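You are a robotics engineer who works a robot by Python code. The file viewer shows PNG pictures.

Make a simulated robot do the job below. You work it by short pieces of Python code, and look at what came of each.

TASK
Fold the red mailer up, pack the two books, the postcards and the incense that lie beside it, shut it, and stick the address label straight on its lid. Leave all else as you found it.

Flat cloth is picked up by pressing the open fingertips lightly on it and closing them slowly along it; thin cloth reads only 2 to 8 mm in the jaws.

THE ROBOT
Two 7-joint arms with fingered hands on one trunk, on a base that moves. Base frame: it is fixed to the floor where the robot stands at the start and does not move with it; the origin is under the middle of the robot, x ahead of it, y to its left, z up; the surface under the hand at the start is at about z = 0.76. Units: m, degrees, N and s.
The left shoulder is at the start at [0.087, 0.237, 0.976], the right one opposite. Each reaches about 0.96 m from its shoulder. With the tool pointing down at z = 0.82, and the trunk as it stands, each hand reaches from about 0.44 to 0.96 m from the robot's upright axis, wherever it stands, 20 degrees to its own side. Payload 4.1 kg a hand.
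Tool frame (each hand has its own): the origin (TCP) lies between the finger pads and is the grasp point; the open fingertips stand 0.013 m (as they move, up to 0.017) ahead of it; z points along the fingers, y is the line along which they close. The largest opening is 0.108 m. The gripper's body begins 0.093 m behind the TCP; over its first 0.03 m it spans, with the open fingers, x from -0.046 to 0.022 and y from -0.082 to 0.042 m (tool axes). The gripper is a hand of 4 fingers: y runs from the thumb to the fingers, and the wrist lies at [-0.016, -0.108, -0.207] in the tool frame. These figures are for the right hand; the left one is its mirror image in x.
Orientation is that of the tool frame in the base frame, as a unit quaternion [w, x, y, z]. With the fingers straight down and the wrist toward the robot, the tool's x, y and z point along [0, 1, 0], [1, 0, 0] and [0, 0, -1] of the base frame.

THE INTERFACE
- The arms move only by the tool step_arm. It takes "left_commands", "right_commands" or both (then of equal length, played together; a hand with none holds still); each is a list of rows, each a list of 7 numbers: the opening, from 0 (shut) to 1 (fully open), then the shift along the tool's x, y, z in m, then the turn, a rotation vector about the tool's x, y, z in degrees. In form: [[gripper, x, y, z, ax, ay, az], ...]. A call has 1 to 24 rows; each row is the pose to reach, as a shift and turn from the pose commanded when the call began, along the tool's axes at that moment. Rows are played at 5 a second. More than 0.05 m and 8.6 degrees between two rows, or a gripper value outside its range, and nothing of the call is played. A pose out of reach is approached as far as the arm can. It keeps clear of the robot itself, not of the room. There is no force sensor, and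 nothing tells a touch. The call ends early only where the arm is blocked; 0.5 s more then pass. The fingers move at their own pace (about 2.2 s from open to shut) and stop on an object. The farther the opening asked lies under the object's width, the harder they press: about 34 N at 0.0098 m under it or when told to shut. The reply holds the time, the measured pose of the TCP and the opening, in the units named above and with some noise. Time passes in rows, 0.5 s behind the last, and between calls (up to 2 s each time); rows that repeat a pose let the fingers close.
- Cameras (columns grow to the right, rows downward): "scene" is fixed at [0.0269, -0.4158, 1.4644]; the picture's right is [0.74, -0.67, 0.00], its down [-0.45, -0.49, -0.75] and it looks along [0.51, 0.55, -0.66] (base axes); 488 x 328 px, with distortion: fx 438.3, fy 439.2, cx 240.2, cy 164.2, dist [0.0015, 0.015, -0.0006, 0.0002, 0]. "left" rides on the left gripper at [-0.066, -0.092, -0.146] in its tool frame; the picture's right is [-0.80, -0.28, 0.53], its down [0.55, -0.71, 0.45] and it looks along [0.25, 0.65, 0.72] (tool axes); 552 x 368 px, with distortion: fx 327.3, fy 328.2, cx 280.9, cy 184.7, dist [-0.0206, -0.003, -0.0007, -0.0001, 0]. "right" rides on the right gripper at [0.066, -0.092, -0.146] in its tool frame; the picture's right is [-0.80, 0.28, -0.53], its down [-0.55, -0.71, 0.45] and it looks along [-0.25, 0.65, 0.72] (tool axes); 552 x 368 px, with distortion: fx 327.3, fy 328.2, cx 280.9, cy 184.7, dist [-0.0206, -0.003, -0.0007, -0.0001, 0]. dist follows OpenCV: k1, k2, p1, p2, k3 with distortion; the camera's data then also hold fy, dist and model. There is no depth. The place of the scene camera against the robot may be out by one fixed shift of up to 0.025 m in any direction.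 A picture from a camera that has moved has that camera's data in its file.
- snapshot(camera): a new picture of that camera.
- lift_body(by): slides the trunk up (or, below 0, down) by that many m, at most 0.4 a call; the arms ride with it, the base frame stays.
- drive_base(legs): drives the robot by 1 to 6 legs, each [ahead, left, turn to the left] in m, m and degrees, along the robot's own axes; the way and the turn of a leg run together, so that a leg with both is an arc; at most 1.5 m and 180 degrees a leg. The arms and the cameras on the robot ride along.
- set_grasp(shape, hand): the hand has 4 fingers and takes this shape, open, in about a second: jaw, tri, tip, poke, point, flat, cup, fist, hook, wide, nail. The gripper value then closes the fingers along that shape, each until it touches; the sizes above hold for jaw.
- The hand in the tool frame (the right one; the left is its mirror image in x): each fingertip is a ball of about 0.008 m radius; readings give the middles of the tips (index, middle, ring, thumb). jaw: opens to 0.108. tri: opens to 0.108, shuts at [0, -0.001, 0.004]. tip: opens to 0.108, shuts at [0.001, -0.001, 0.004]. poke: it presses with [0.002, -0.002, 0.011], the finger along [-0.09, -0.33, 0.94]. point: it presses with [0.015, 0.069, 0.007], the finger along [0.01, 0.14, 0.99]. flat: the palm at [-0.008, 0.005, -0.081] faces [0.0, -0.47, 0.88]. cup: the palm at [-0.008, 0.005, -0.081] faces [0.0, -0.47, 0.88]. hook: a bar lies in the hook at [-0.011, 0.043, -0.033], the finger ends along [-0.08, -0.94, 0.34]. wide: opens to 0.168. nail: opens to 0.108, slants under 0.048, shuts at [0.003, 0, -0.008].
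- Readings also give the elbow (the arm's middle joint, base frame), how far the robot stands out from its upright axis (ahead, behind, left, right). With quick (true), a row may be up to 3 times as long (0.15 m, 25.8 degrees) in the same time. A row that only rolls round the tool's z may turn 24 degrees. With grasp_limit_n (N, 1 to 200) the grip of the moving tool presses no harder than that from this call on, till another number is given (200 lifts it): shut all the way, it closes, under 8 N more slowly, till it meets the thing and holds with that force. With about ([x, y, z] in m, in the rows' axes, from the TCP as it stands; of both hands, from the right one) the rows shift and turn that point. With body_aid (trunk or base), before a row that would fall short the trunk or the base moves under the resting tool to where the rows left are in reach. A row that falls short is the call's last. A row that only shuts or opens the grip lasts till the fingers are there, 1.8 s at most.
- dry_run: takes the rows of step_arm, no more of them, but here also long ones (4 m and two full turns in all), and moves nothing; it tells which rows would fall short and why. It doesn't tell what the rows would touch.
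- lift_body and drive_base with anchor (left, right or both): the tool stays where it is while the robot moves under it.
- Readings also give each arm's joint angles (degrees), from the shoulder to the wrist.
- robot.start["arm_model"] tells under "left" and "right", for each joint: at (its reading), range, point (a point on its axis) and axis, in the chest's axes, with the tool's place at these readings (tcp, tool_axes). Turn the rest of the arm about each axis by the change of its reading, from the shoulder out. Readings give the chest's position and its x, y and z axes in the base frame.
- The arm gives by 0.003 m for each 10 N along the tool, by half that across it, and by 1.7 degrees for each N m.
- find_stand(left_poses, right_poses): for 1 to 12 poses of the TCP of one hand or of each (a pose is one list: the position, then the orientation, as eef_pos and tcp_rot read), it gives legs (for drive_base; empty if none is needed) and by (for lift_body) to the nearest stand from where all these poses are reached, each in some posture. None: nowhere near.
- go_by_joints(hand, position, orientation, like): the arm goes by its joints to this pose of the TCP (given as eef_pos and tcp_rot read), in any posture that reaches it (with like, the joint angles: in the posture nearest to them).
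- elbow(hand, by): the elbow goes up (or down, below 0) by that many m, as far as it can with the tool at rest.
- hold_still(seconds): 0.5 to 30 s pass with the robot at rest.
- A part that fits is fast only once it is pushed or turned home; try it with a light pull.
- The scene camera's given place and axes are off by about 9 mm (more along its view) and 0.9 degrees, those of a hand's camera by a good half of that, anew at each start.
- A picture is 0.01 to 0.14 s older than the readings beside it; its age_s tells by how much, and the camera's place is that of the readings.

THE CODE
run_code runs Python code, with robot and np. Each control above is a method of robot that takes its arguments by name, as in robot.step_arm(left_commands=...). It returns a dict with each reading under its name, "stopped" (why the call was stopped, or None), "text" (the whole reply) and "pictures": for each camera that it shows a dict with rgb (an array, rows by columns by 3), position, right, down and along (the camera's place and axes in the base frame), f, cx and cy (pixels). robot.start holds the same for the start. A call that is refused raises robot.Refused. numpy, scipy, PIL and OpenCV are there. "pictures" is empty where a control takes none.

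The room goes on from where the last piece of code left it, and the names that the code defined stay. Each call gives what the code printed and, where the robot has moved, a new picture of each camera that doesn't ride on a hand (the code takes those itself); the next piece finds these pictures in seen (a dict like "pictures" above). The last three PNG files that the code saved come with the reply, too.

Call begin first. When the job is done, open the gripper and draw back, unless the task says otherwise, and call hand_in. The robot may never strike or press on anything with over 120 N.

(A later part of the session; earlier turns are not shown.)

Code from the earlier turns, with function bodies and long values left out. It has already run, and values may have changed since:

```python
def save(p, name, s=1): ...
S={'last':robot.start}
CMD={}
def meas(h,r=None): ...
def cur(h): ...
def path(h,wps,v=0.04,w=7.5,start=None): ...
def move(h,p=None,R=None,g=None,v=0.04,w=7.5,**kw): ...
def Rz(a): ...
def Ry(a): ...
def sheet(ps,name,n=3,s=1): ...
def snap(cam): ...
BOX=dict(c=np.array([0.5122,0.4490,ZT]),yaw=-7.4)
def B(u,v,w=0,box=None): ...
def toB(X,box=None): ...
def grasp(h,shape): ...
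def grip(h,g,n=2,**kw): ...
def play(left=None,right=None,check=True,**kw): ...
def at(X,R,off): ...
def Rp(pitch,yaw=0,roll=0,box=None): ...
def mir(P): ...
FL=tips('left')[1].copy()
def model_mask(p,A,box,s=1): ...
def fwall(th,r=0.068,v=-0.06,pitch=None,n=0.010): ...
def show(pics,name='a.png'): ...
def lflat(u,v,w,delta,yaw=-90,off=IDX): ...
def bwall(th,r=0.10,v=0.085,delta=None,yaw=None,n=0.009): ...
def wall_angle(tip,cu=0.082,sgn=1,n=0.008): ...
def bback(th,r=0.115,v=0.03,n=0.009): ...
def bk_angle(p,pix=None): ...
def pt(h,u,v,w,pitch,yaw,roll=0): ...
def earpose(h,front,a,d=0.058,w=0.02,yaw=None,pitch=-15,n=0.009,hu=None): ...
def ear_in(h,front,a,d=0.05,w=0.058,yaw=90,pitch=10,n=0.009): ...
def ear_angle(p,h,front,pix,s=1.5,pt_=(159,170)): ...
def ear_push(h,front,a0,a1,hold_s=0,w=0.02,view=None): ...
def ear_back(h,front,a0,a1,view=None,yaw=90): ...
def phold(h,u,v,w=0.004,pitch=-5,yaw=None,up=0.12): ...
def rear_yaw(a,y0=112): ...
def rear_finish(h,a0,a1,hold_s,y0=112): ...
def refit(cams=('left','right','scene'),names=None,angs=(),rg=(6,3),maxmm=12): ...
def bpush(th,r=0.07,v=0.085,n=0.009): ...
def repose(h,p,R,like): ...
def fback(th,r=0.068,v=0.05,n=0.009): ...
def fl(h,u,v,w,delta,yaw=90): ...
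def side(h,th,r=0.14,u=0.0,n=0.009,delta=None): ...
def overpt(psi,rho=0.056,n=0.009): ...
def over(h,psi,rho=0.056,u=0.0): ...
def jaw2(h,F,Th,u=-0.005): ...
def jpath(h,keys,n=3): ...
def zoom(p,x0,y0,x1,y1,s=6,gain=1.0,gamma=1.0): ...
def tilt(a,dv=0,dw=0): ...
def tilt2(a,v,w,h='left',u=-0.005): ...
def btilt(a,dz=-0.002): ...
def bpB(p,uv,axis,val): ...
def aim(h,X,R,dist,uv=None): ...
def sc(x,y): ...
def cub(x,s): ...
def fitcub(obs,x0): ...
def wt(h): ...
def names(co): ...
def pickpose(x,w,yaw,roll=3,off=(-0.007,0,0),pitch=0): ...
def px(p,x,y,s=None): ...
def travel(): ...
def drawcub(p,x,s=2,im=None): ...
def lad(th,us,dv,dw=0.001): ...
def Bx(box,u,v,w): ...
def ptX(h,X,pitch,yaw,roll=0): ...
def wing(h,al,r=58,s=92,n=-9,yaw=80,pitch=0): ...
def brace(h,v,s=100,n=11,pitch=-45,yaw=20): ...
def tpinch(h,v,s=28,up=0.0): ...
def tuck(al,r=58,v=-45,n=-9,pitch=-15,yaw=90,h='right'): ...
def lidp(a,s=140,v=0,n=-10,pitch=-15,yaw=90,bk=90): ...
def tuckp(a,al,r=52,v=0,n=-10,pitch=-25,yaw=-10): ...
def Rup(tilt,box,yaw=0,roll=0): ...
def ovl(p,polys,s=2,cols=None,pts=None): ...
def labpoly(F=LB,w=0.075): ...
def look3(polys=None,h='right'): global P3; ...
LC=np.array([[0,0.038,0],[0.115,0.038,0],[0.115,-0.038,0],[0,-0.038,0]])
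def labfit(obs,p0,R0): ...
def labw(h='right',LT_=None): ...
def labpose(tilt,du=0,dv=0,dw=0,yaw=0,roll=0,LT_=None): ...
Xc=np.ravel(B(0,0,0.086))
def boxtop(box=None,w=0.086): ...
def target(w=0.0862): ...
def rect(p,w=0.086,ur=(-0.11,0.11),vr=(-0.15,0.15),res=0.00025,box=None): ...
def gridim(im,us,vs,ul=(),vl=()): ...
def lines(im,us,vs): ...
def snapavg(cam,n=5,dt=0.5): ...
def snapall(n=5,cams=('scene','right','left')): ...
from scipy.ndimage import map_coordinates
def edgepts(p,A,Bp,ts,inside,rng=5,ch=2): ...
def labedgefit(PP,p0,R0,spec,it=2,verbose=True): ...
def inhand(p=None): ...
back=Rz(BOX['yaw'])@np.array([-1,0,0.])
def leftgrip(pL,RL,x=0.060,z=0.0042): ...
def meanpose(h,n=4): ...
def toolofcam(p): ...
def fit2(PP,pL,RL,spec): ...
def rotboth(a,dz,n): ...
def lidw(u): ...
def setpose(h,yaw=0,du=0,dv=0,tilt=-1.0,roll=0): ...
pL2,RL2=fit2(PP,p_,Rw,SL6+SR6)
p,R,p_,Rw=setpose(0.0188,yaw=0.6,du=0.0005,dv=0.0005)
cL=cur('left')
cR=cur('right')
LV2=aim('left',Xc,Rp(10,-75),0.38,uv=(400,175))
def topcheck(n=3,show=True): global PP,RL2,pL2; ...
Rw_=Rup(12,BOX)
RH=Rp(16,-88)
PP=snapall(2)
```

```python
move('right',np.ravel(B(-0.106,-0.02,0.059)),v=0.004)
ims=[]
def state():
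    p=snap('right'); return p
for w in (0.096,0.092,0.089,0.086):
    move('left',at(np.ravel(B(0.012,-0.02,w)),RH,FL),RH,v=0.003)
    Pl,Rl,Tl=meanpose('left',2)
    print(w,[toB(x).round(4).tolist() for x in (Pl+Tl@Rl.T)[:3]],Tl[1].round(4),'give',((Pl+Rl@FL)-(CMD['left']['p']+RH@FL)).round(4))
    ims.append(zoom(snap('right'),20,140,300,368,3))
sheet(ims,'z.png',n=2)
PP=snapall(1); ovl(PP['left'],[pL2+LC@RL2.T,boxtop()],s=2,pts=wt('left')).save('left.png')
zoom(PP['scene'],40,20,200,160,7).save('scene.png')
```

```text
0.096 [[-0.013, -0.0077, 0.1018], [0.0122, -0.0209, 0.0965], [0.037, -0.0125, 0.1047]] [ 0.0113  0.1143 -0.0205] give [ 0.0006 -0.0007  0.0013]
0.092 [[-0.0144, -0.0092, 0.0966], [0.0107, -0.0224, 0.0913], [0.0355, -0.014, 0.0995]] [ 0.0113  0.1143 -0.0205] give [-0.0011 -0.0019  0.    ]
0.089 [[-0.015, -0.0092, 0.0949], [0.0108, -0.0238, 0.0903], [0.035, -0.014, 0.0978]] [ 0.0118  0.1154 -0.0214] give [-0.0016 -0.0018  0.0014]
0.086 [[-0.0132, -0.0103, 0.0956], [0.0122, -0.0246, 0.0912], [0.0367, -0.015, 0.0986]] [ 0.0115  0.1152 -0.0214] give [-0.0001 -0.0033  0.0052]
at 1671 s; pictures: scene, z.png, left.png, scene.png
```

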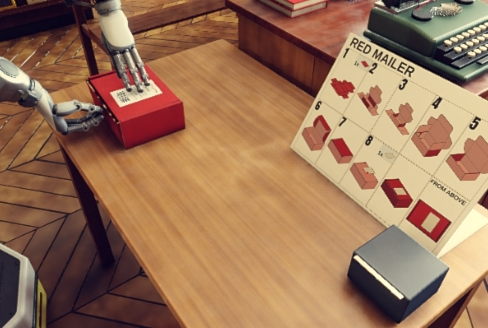

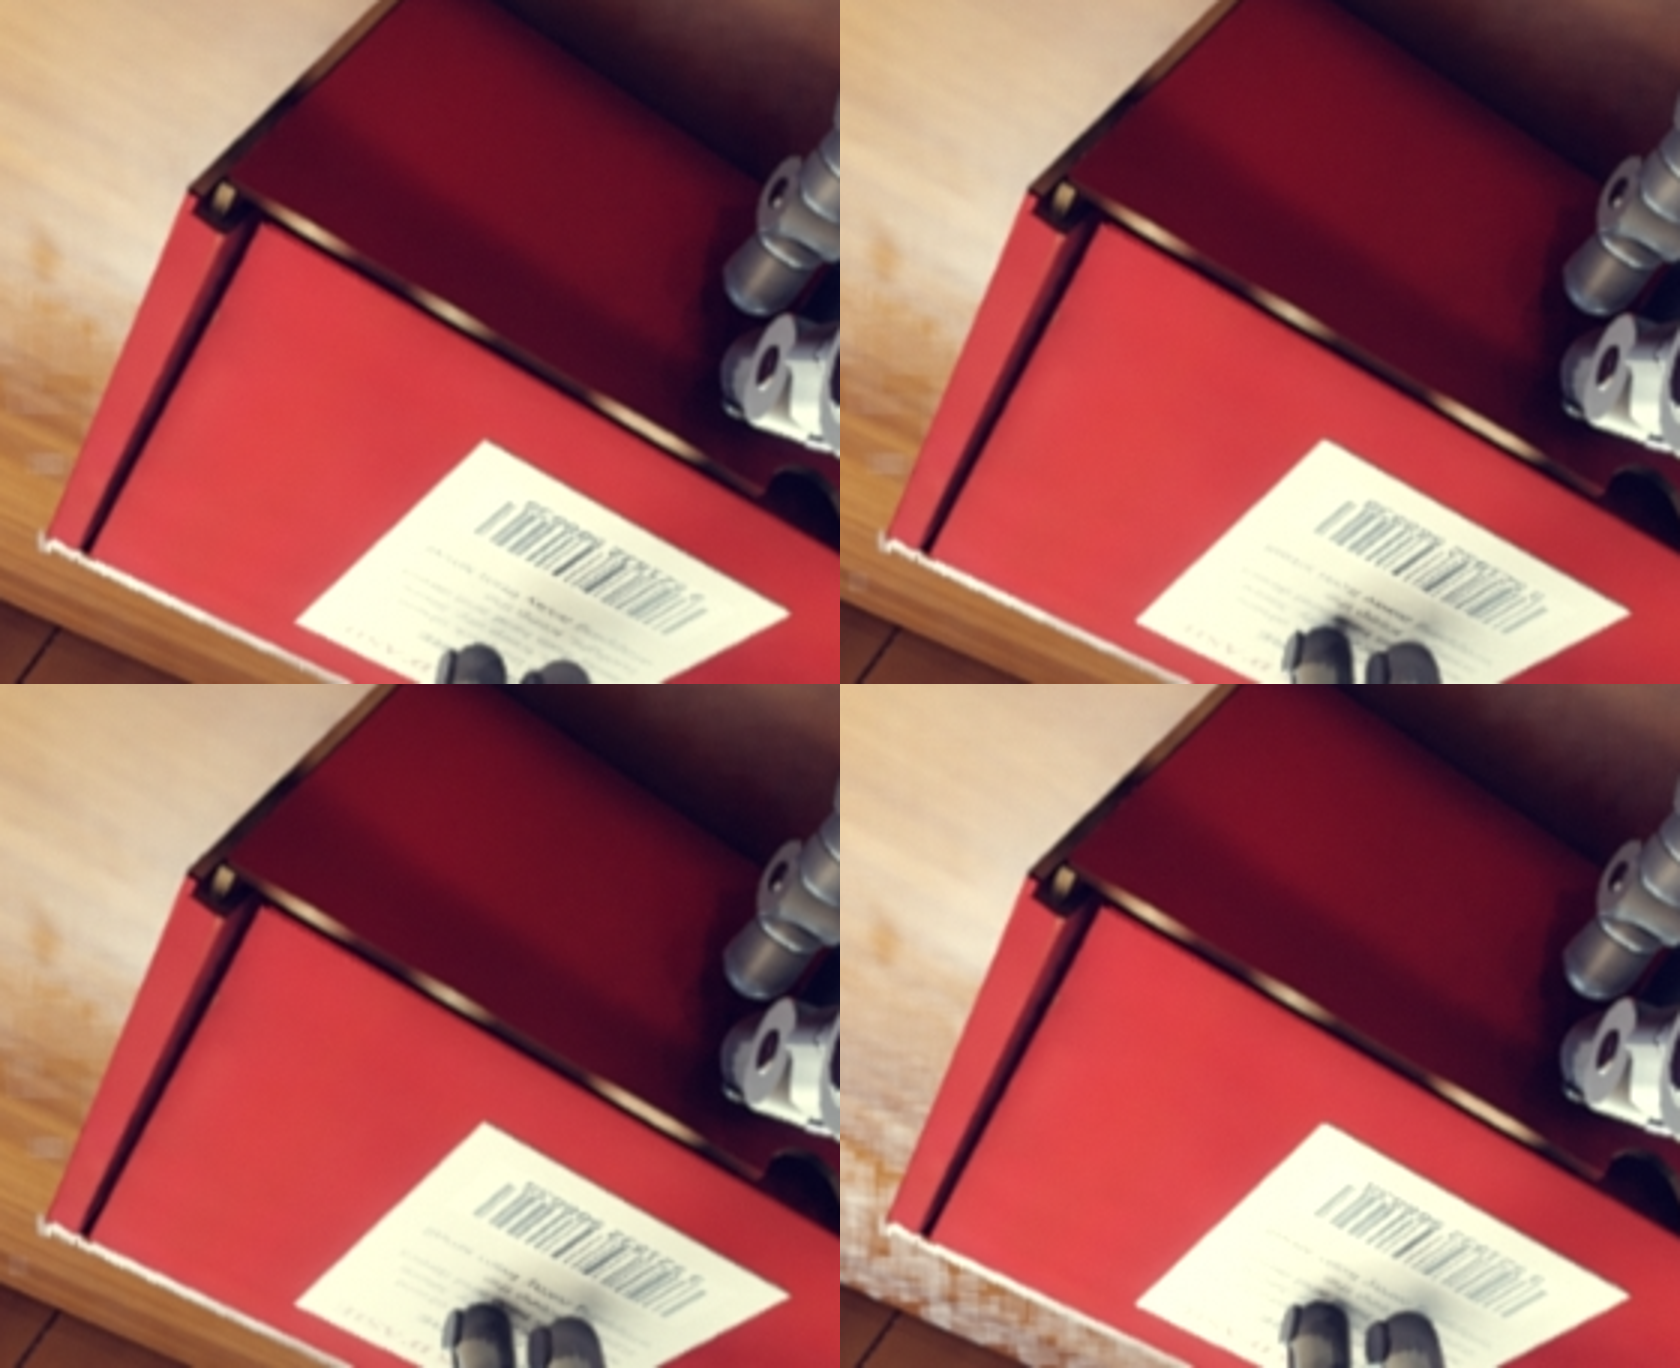

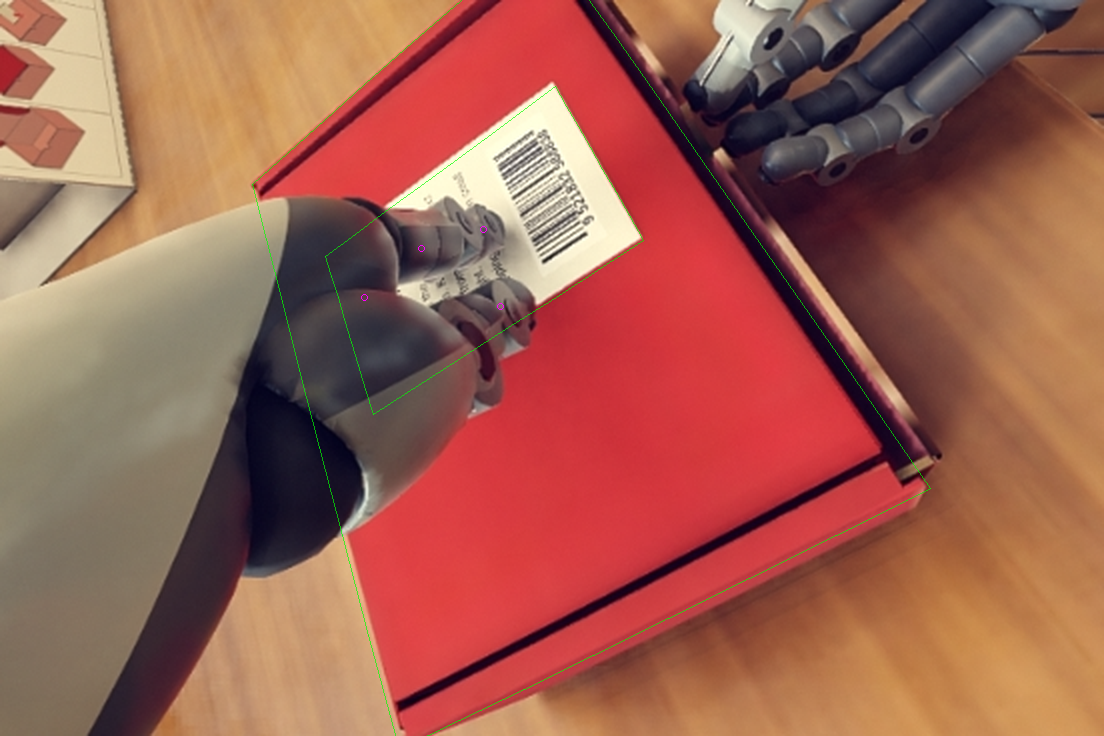

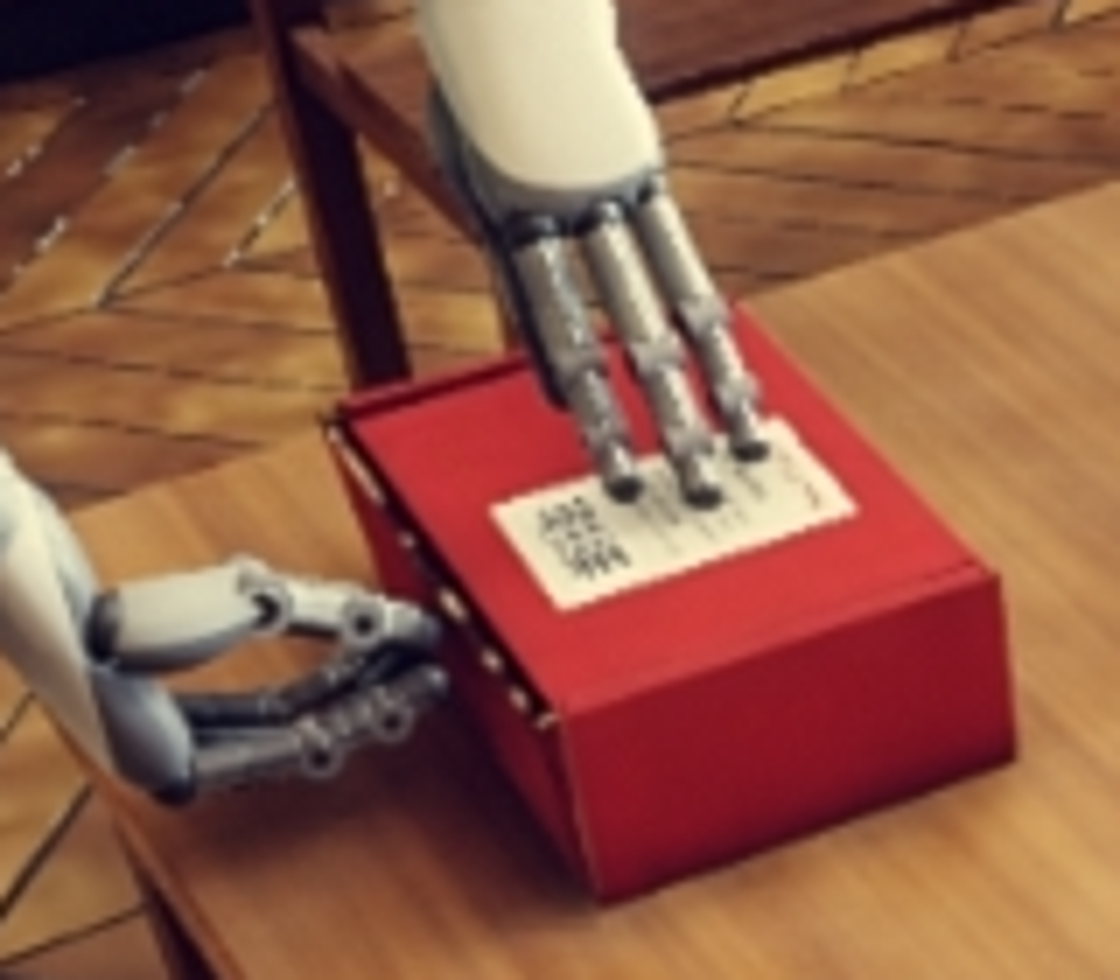

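```python
ims=[]
for u in (-0.103,-0.101,-0.099,-0.097):
    move('right',np.ravel(B(u,-0.02,0.059)),v=0.002)
    S['last']=robot.hold_still(seconds=0.5)
    p=snap('left'); im,us,vs=rect(p,w=0.084,ur=(-0.115,0.02),res=0.0004); ims.append(gridim(im,us,vs,(-0.085,-0.0555),(0.018,-0.058)))
    print(u,[toB(x).round(4).tolist() for x in wt('right')])
sheet(ims,'z.png',n=2)
PP=snapall(1); ovl(PP['left'],[pL2+LC@RL2.T,boxtop()],s=2).save('left.png')
zoom(PP['scene'],40,20,200,160,7).save('scene.png')
```

```text
-0.103 [[-0.0997, -0.032, 0.0509], [-0.1001, -0.0132, 0.0505], [-0.1058, 0.0047, 0.0505], [-0.098, -0.025, 0.069]]
-0.101 [[-0.0983, -0.0304, 0.0509], [-0.0987, -0.0116, 0.0505], [-0.1043, 0.0064, 0.0505], [-0.0961, -0.0228, 0.0694]]
-0.099 [[-0.0967, -0.0309, 0.0517], [-0.0971, -0.0121, 0.0513], [-0.1028, 0.0058, 0.0513], [-0.0935, -0.0235, 0.0699]]
-0.097 [[-0.0948, -0.0319, 0.0504], [-0.0953, -0.0131, 0.05], [-0.101, 0.0049, 0.05], [-0.0917, -0.0244, 0.0686]]
at 1676 s; pictures: scene, z.png, left.png, scene.png
```

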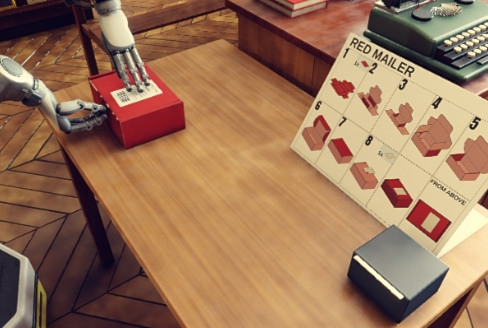

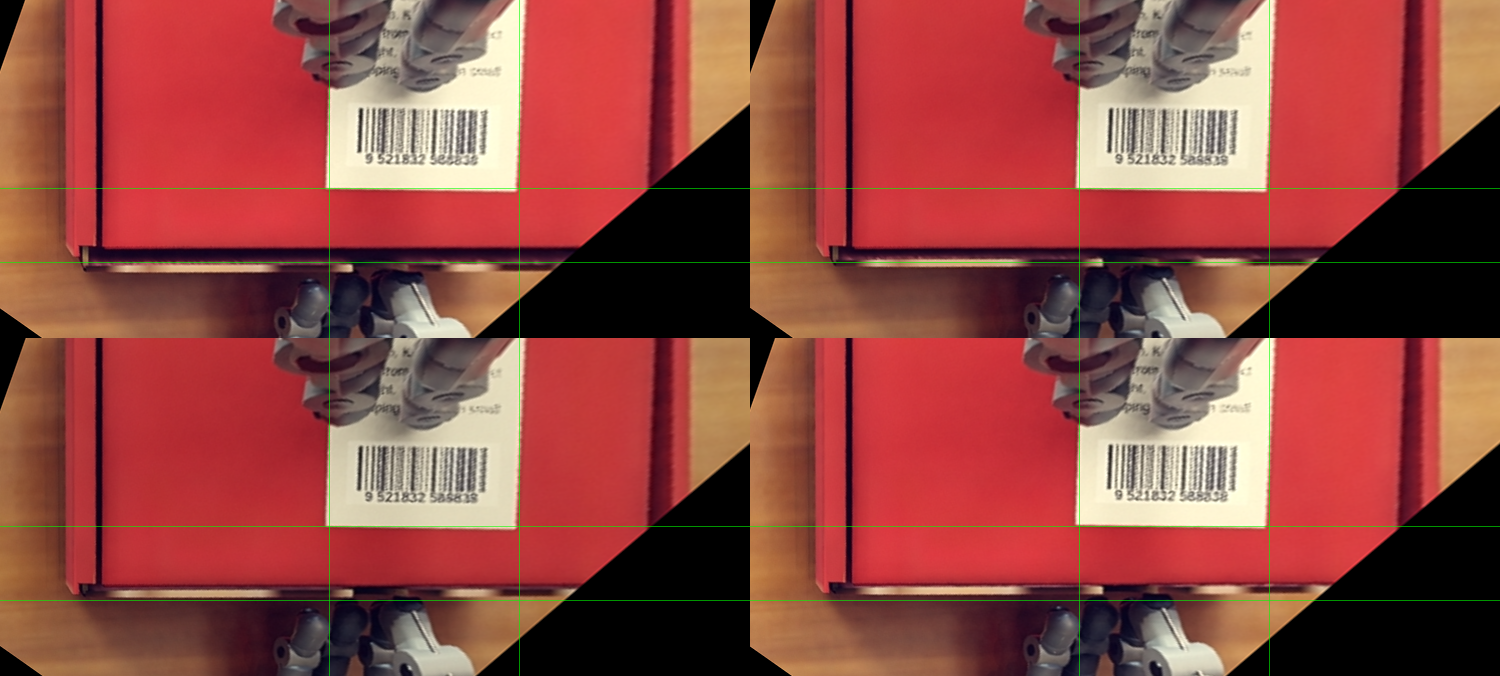

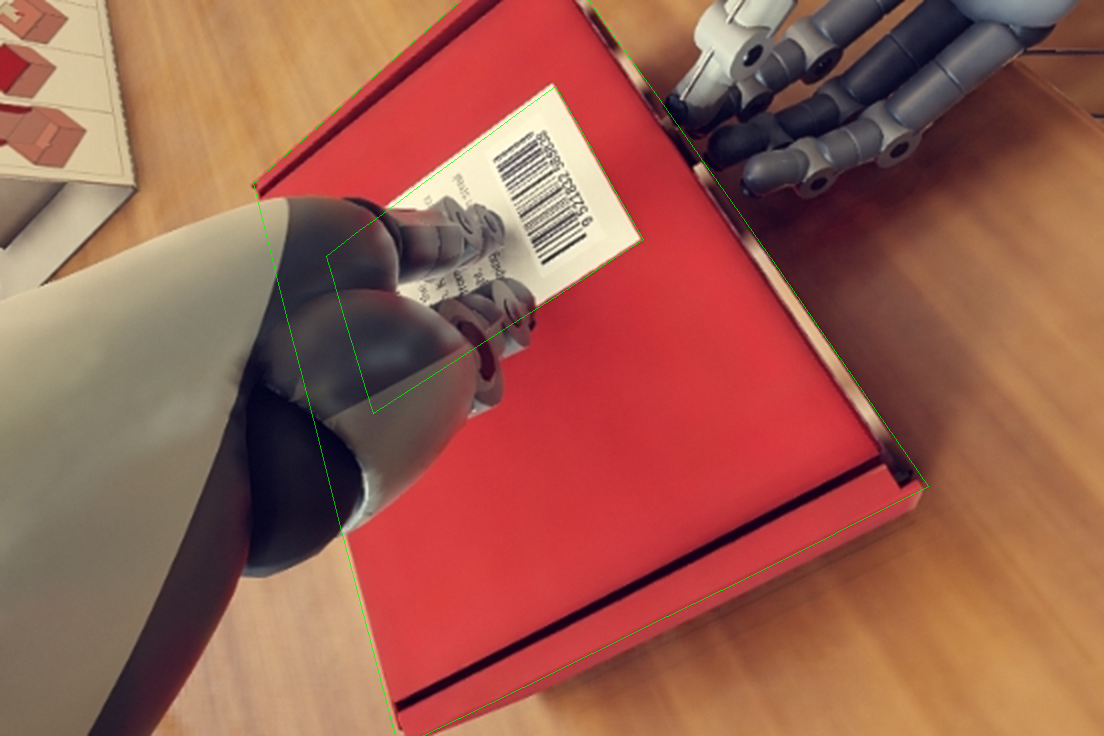

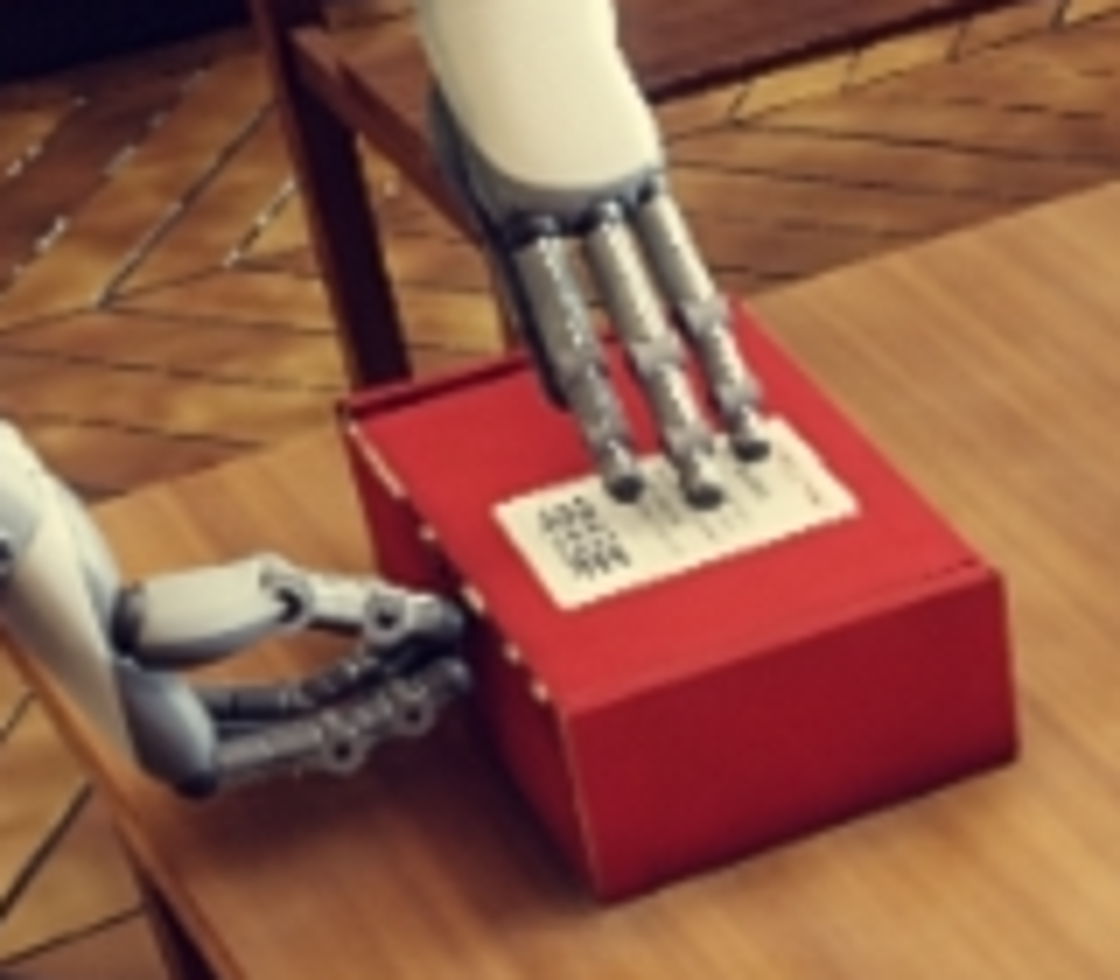

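```python
move('right',np.ravel(B(-0.100,-0.02,0.059)),v=0.002)
def fpose(u,v,w): return (at(np.ravel(B(u,v,w)),RH,FL),RH,1.0)
def press(u,v,d=0.007,up=0.008,hold_=4):
    w0=lidw(u)+0.008
    seq=path('left',[fpose(u,v,w0+up)],v=0.015)
    seq+=path('left',[fpose(u,v,w0-d)],v=0.004,start=seq[-1]); seq+=[seq[-1]]*hold_
    play(left=seq)
    Pl,Rl=meas('left'); give=(Pl+Rl@FL)-(CMD['left']['p']+RH@FL); t=toB(wt('left')[1])
    move('left',*fpose(u,v,w0+up),v=0.006)
    return t.round(4).tolist(),give.round(4).tolist()
move('left',*fpose(0.012,-0.02,0.100),v=0.005)
k=0
for u in (0.047,0.025,0.002):
    vs_=(-0.018,0.009,-0.045) if k%2==0 else (-0.045,-0.018,0.009); k+=1
    for v in vs_: print(u,v,press(u,v))
PP=snapall(1); ovl(PP['left'],[pL2+LC@RL2.T,boxtop()],s=2).save('left.png')
zoom(PP['scene'],40,20,200,160,7).save('scene.png')
```

```text
0.047 -0.018 ([0.0461, -0.0194, 0.092], [-0.0, -0.0008, 0.0063])
0.047 0.009 ([0.0457, 0.0056, 0.0907], [-0.0007, -0.0025, 0.0059])
0.047 -0.045 ([0.0467, -0.0482, 0.0904], [-0.0006, -0.0018, 0.0058])
0.025 -0.045 ([0.0255, -0.0482, 0.0903], [0.0002, -0.0018, 0.0065])
0.025 -0.018 ([0.0248, -0.0216, 0.0901], [0.0002, -0.002, 0.0042])
0.025 0.009 ([0.0249, 0.0066, 0.0907], [0.0001, -0.0008, 0.0062])
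0.002 -0.018 ([0.0029, -0.0215, 0.0894], [0.0005, -0.0012, 0.0054])
0.002 0.009 ([0.0023, 0.008, 0.0895], [0.0009, -0.0002, 0.0056])
0.002 -0.045 ([0.0013, -0.0478, 0.089], [0.0001, -0.0012, 0.0067])
at 1709 s; pictures: scene, left.png, scene.png
```

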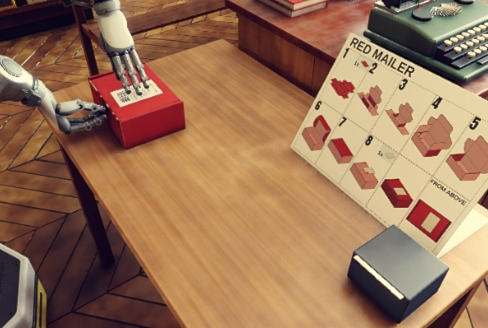

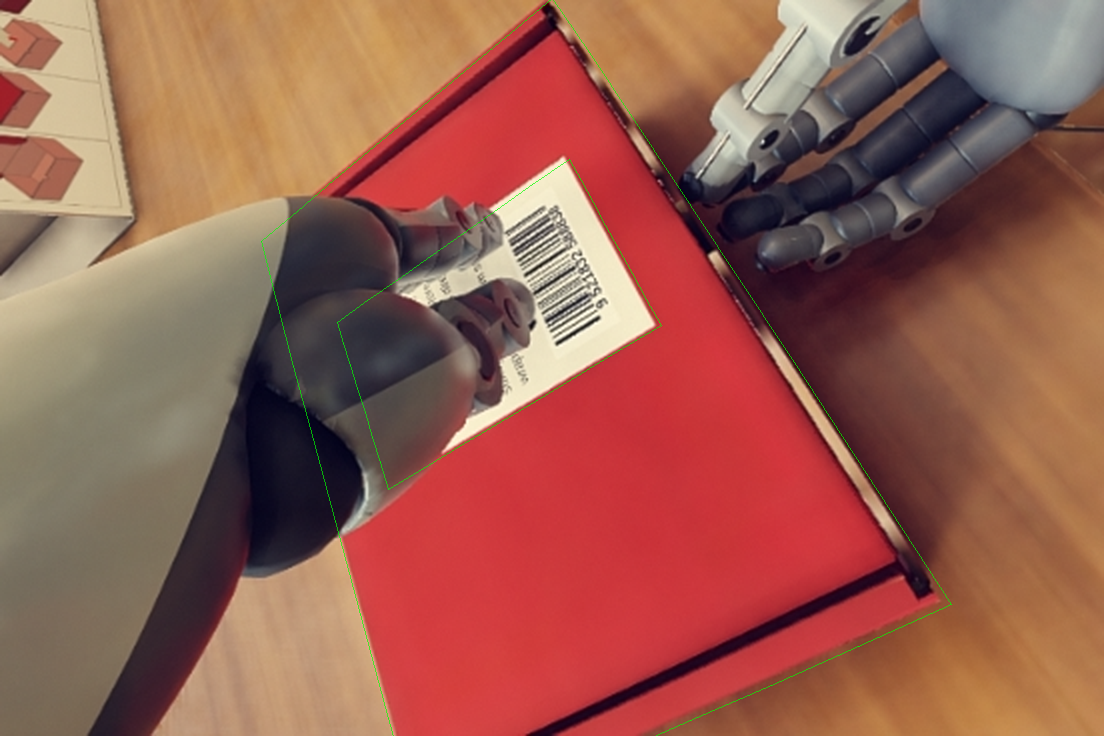

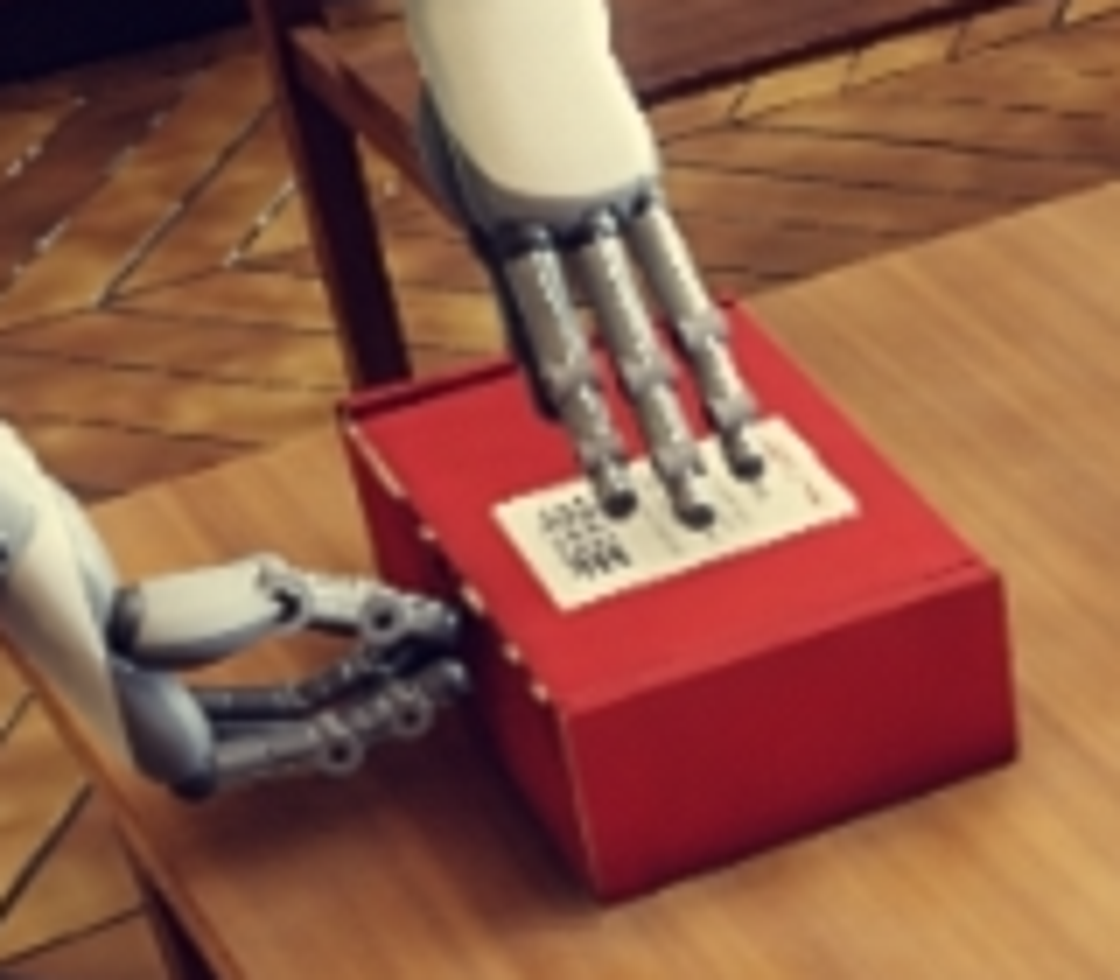

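```python
for u in (-0.021,-0.043):
    vs_=(-0.045,-0.018,0.009) if u==-0.021 else (0.009,-0.018,-0.045)
    for v in vs_: print(u,v,press(u,v))
print(press(0.002,-0.018,d=0.011,hold_=10))
PP=snapall(1); ovl(PP['left'],[pL2+LC@RL2.T,boxtop()],s=2).save('left.png'); save(PP['right'],'right.png',2)
zoom(PP['scene'],40,20,200,160,7).save('scene.png')
```

```text
-0.021 -0.045 ([-0.0185, -0.0493, 0.0887], [0.0014, -0.0032, 0.0057])
-0.021 -0.018 ([-0.0195, -0.0205, 0.089], [0.0009, -0.0016, 0.0063])
-0.021 0.009 ([-0.0206, 0.006, 0.0885], [0.0009, -0.0019, 0.0051])
-0.043 0.009 ([-0.0429, 0.0071, 0.0892], [0.0007, -0.0011, 0.0079])
-0.043 -0.018 ([-0.0436, -0.0214, 0.0867], [0.0007, -0.0021, 0.0047])
-0.043 -0.045 ([-0.0423, -0.0504, 0.0877], [0.001, -0.0035, 0.0055])
([0.0034, -0.0236, 0.0887], [0.0014, -0.0031, 0.0097])
at 1735 s; pictures: scene, left.png, right.png, scene.png
```

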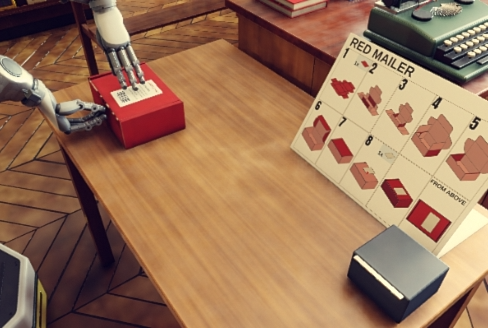

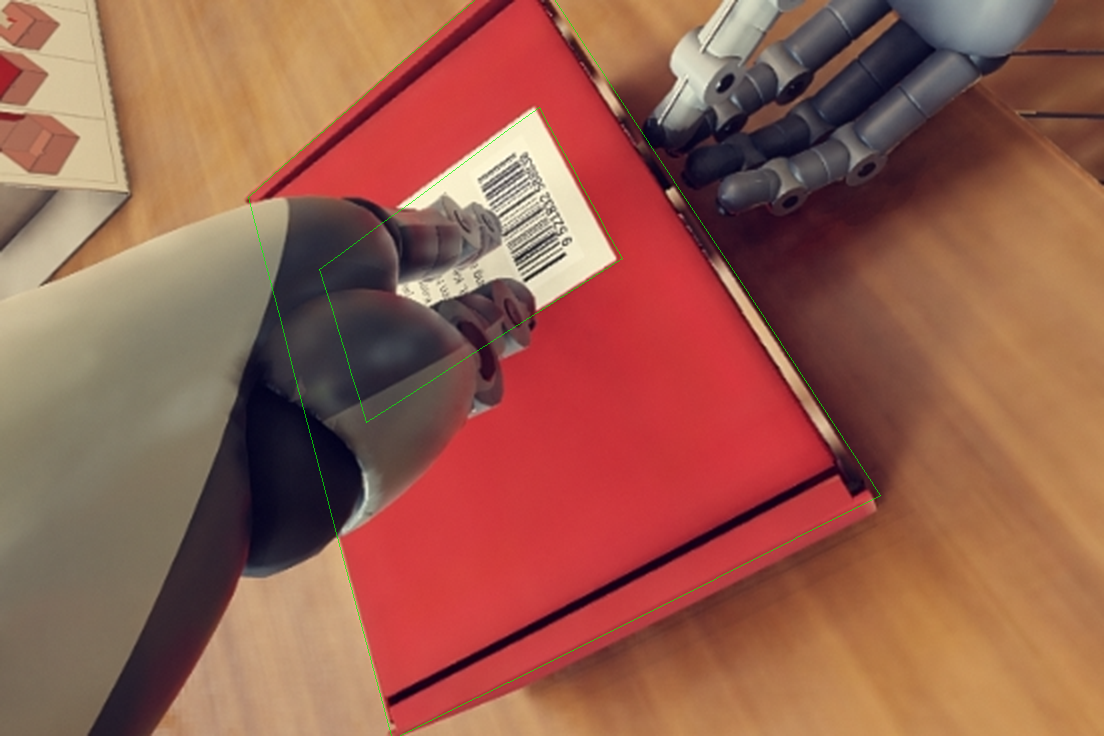

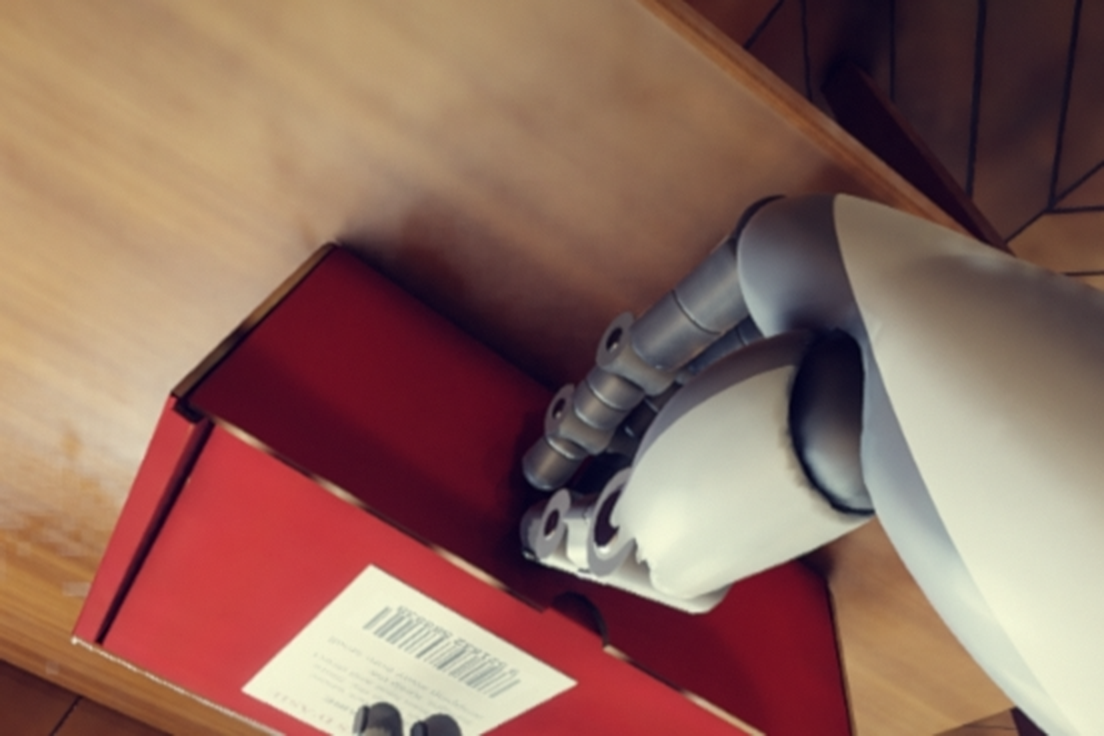

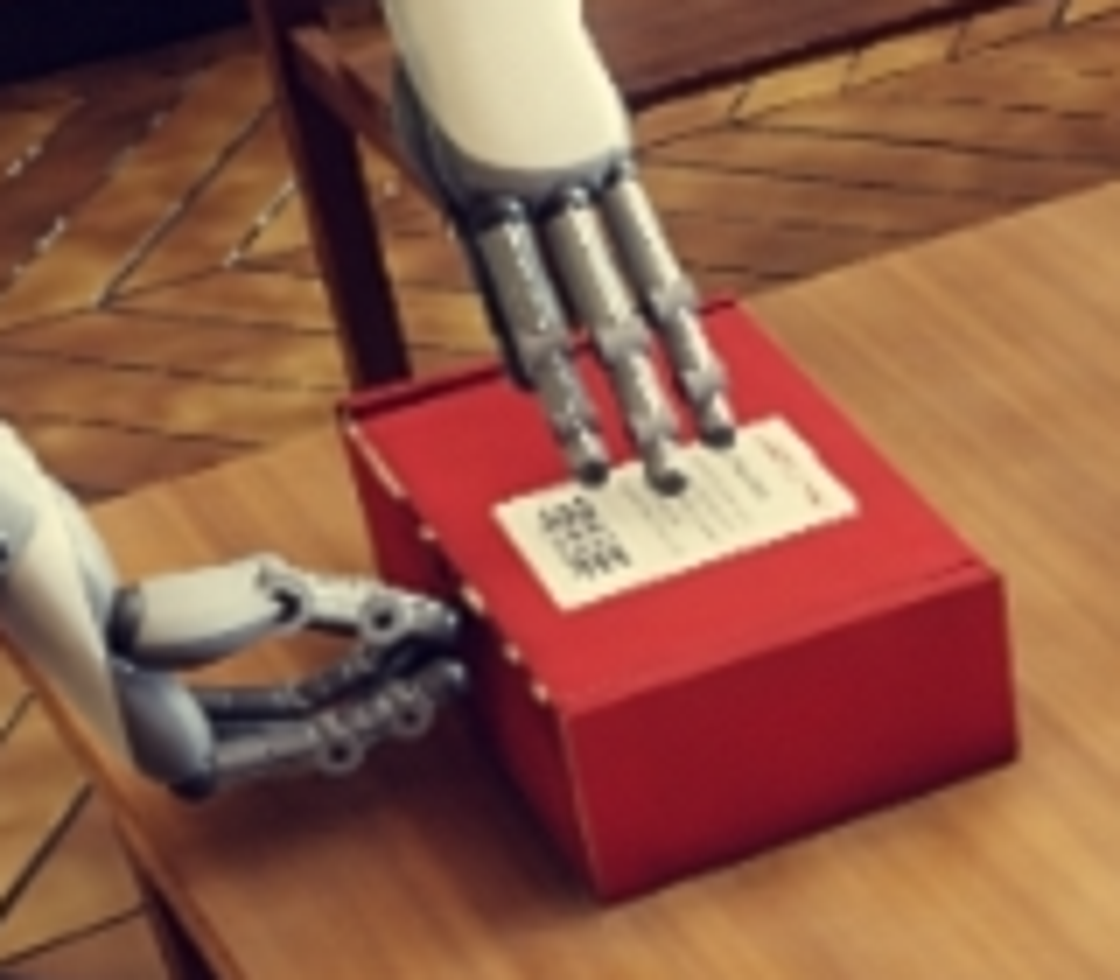

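```python
def avgimg(c,n=3):
    L=[]
    for k in range(n): S['last']=robot.hold_still(seconds=0.5); L.append(snap(c))
    p=dict(L[0]); p['rgb']=np.mean([q['rgb'] for q in L],0).round().astype(np.uint8); return p
def labpix(p):
    m=(p['rgb'][...,2].astype(float)); 
    # subpixel positions of the near edge and right edge along fixed scan lines
    out=[]
    for (x0,y0,x1,y1) in [(215,290,208,305),(265,318,258,333),(150,305,162,316),(128,327,140,338),(150,222,143,240),(105,205,92,200)]:
        s=np.linspace(0,1,81); pr=map_coordinates(m,[y0+(y1-y0)*s,x0+(x1-x0)*s],order=1); mid=(pr[:8].mean()+pr[-8:].mean())/2
        k=np.where((pr[:-1]-mid)*(pr[1:]-mid)<=0)[0]
        out.append(round(float(s[k[0]]*np.hypot(x1-x0,y1-y0)),2) if len(k) else None)
    return out
A0=avgimg('right')
w0=0.0893
move('left',*fpose(0.002,-0.030,w0+0.006),v=0.008)
move('left',*fpose(0.002,-0.030,w0-0.002),v=0.002)
a=meanpose('left',2); print('start',toB(a[0]+a[1]@a[2][1]).round(4))
move('left',*fpose(0.002,-0.018,w0-0.002),v=0.002)
a=meanpose('left',2); print('end',toB(a[0]+a[1]@a[2][1]).round(4))
move('left',*fpose(0.002,-0.018,w0+0.01),v=0.004)
A1=avgimg('right')
print(labpix(A0),labpix(A1))
g0,g1=[x['rgb'].astype(float)/x['rgb'].mean() for x in (A0,A1)]
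sheet([A0,A1,np.clip(128+(g1-g0)*300,0,255).astype(np.uint8)],'z.png',n=2,s=1.5)
```

```text
start [ 0.0017 -0.0333  0.0893]
end [ 0.0007 -0.0214  0.0909]
[7.86, 8.28, 7.33, 6.51, 12.31, 12.19] [7.86, 8.28, 7.33, 6.51, 12.31, 12.19]
at 1745 s; pictures: scene, z.png
```

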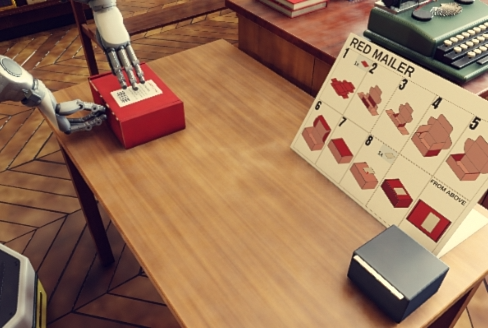

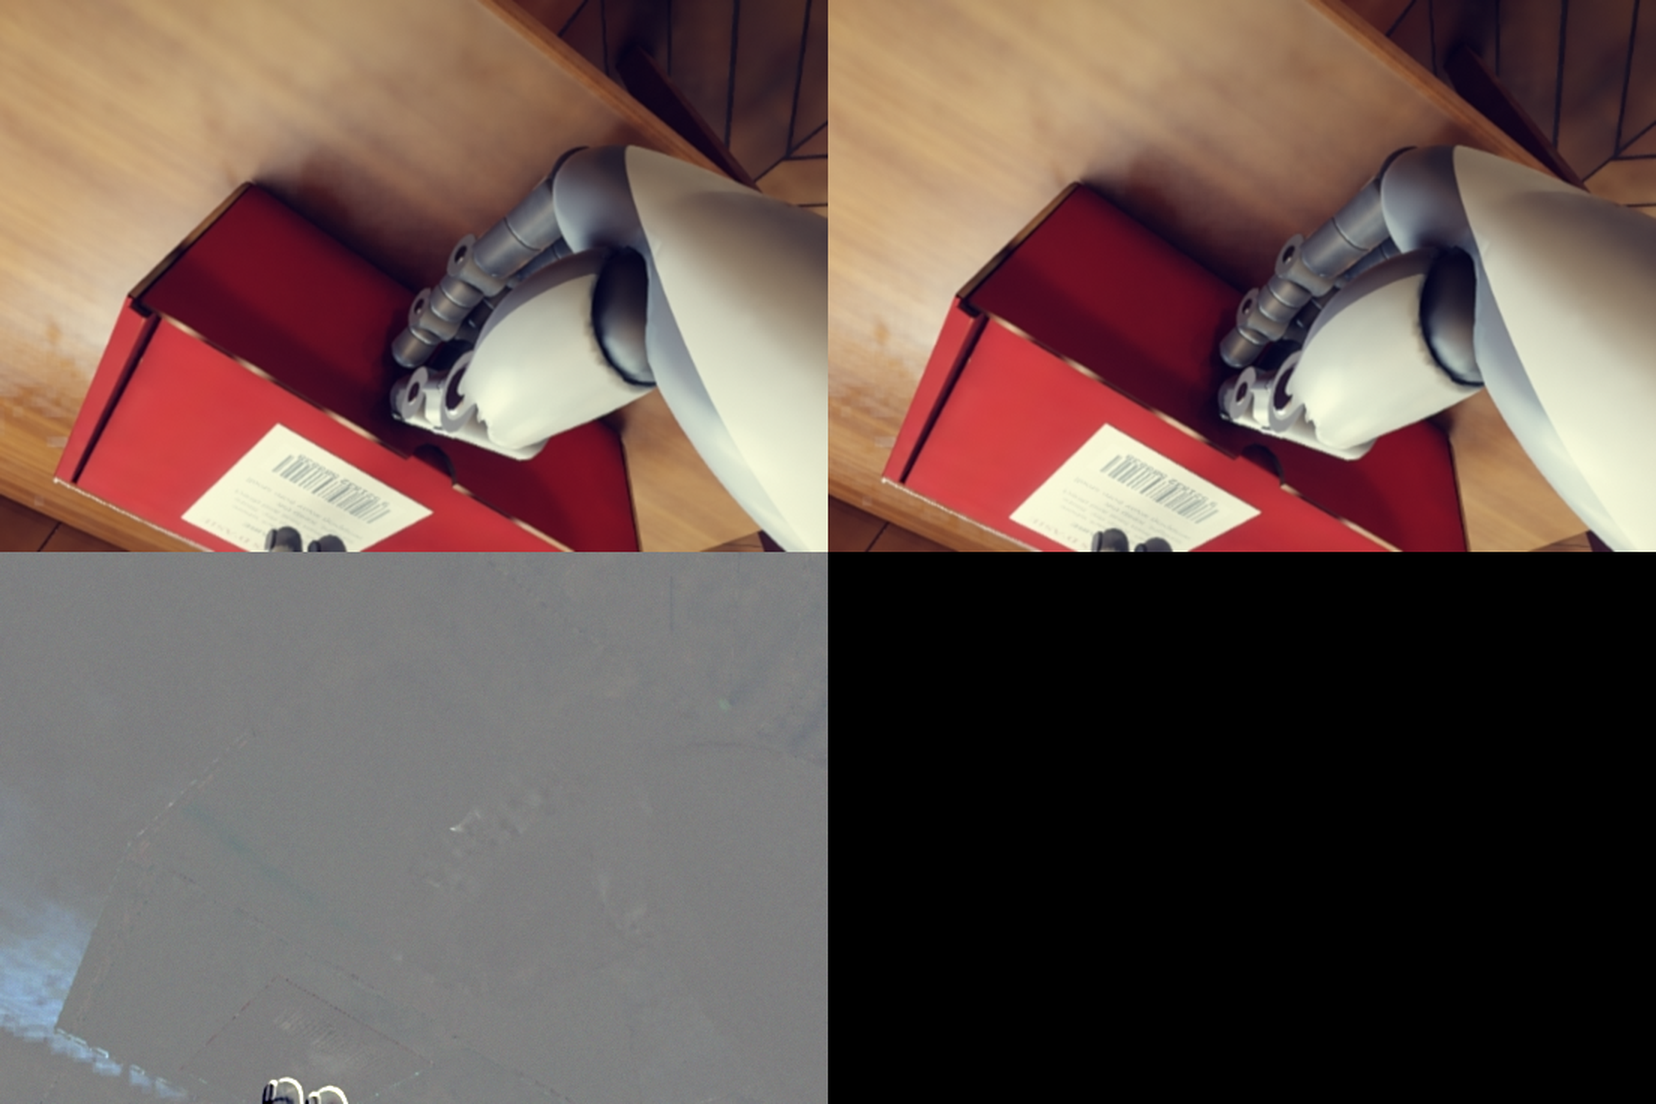

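```python
def stroke(u,d=0.0045):
    w0=lidw(u)+0.0072
    seq=path('left',[fpose(u,-0.049,w0+0.008)],v=0.02)
    seq+=path('left',[fpose(u,-0.049,w0-d)],v=0.004,start=seq[-1]); seq+=[seq[-1]]
    seq+=path('left',[fpose(u,0.014,w0-d)],v=0.006,start=seq[-1]); seq+=[seq[-1]]*2
    seq+=path('left',[fpose(u,0.014,w0+0.008)],v=0.006,start=seq[-1])
    play(left=seq)
for u in (0.002,0.015): stroke(u)
A2=avgimg('right',1); print(labpix(A0),labpix(A2))
zoom(snap('scene'),40,20,200,160,7).save('scene.png')
```

```text
[7.86, 8.28, 7.33, 6.51, 12.31, 12.19] [7.86, 8.28, 7.33, 6.51, 12.31, 12.19]
at 1756 s; pictures: scene, scene.png
```

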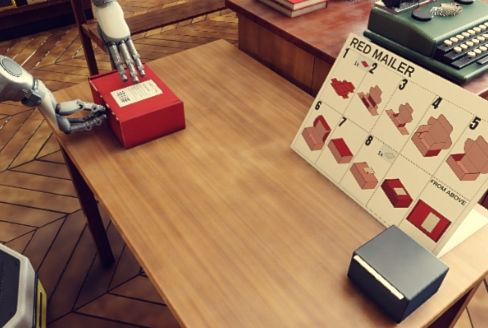

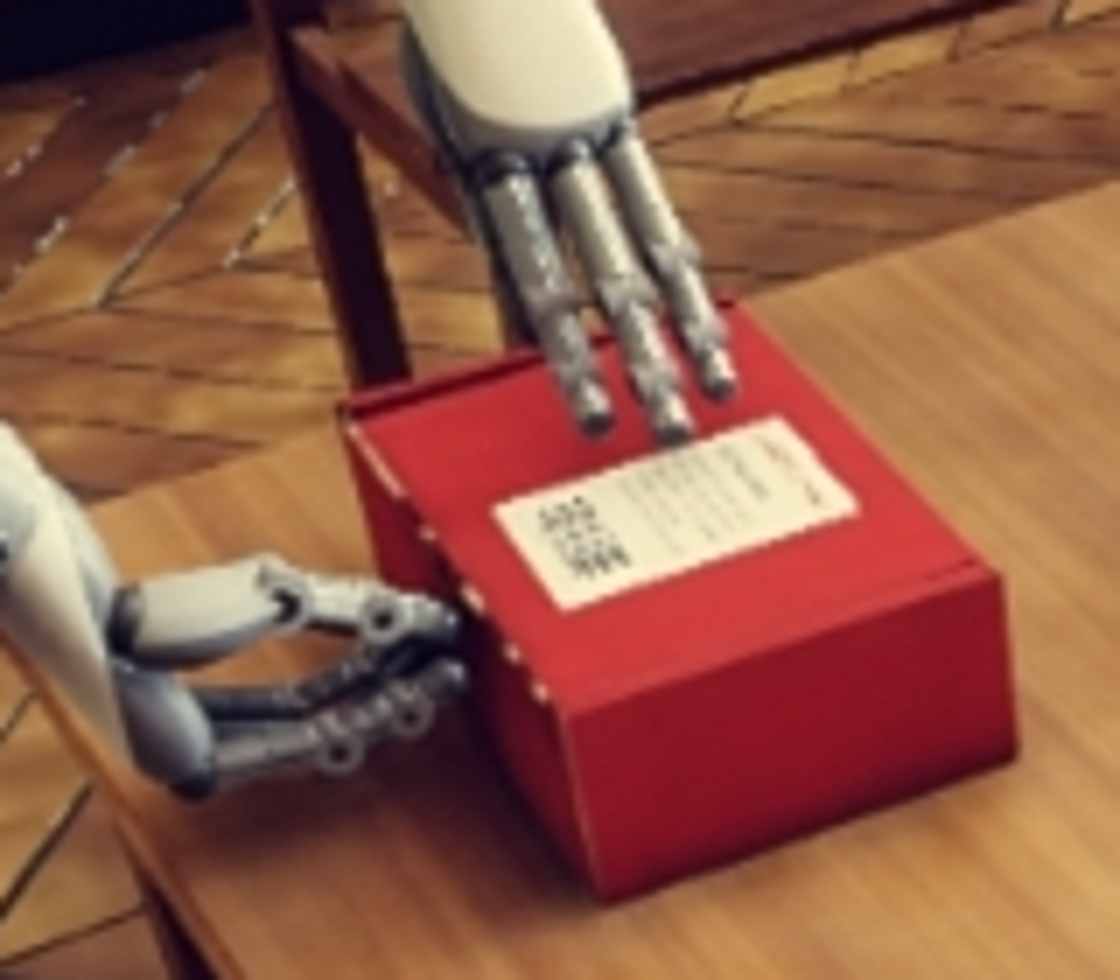

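```python
for u in (0.028,0.041,0.053,-0.011,-0.024,-0.037,-0.048):
    stroke(u)
    print(u,labpix(snap('right')))
move('left',*fpose(0.0,0.02,0.17),v=0.02)
cR=cur('right'); move('right',cR[0]+back*0.035,v=0.008)
move('right',np.ravel(B(-0.15,-0.10,0.16)),v=0.02)
grasp('left','jaw')
move('left',*LV2,g=1.0)
topcheck()
```

```text
0.028 [7.66, 8.07, 7.12, 6.51, 12.31, 12.19]
0.041 [7.66, 8.07, 7.33, 6.51, 12.31, 12.19]
0.053 [7.66, 8.07, 7.12, 6.51, 12.31, 12.01]
-0.011 [7.66, 8.07, 7.12, 6.51, 12.31, 11.67]
-0.024 [7.86, 8.28, 7.12, 6.51, 12.31, 12.54]
-0.037 [7.66, 8.28, 7.12, 6.51, 12.31, 12.19]
-0.048 [7.86, 8.28, 7.33, 6.51, 12.55, 12.01]
n 40 rms 0.09 bloom 0.39 ypr [-0.95 -1.97 -1.27]
[[-0.0547, 0.0183, 0.078], [0.0602, 0.0164, 0.0819], [0.0589, -0.0596, 0.0836], [-0.0561, -0.0577, 0.0797]]
{'L': (np.float64(0.03), np.float64(0.1117)), 'R': (np.float64(-0.84), np.float64(-0.1115)), 'back': (np.float64(0.07), np.float64(0.082))}
at 1807 s; pictures: scene, z.png, scene.png, right.png
```

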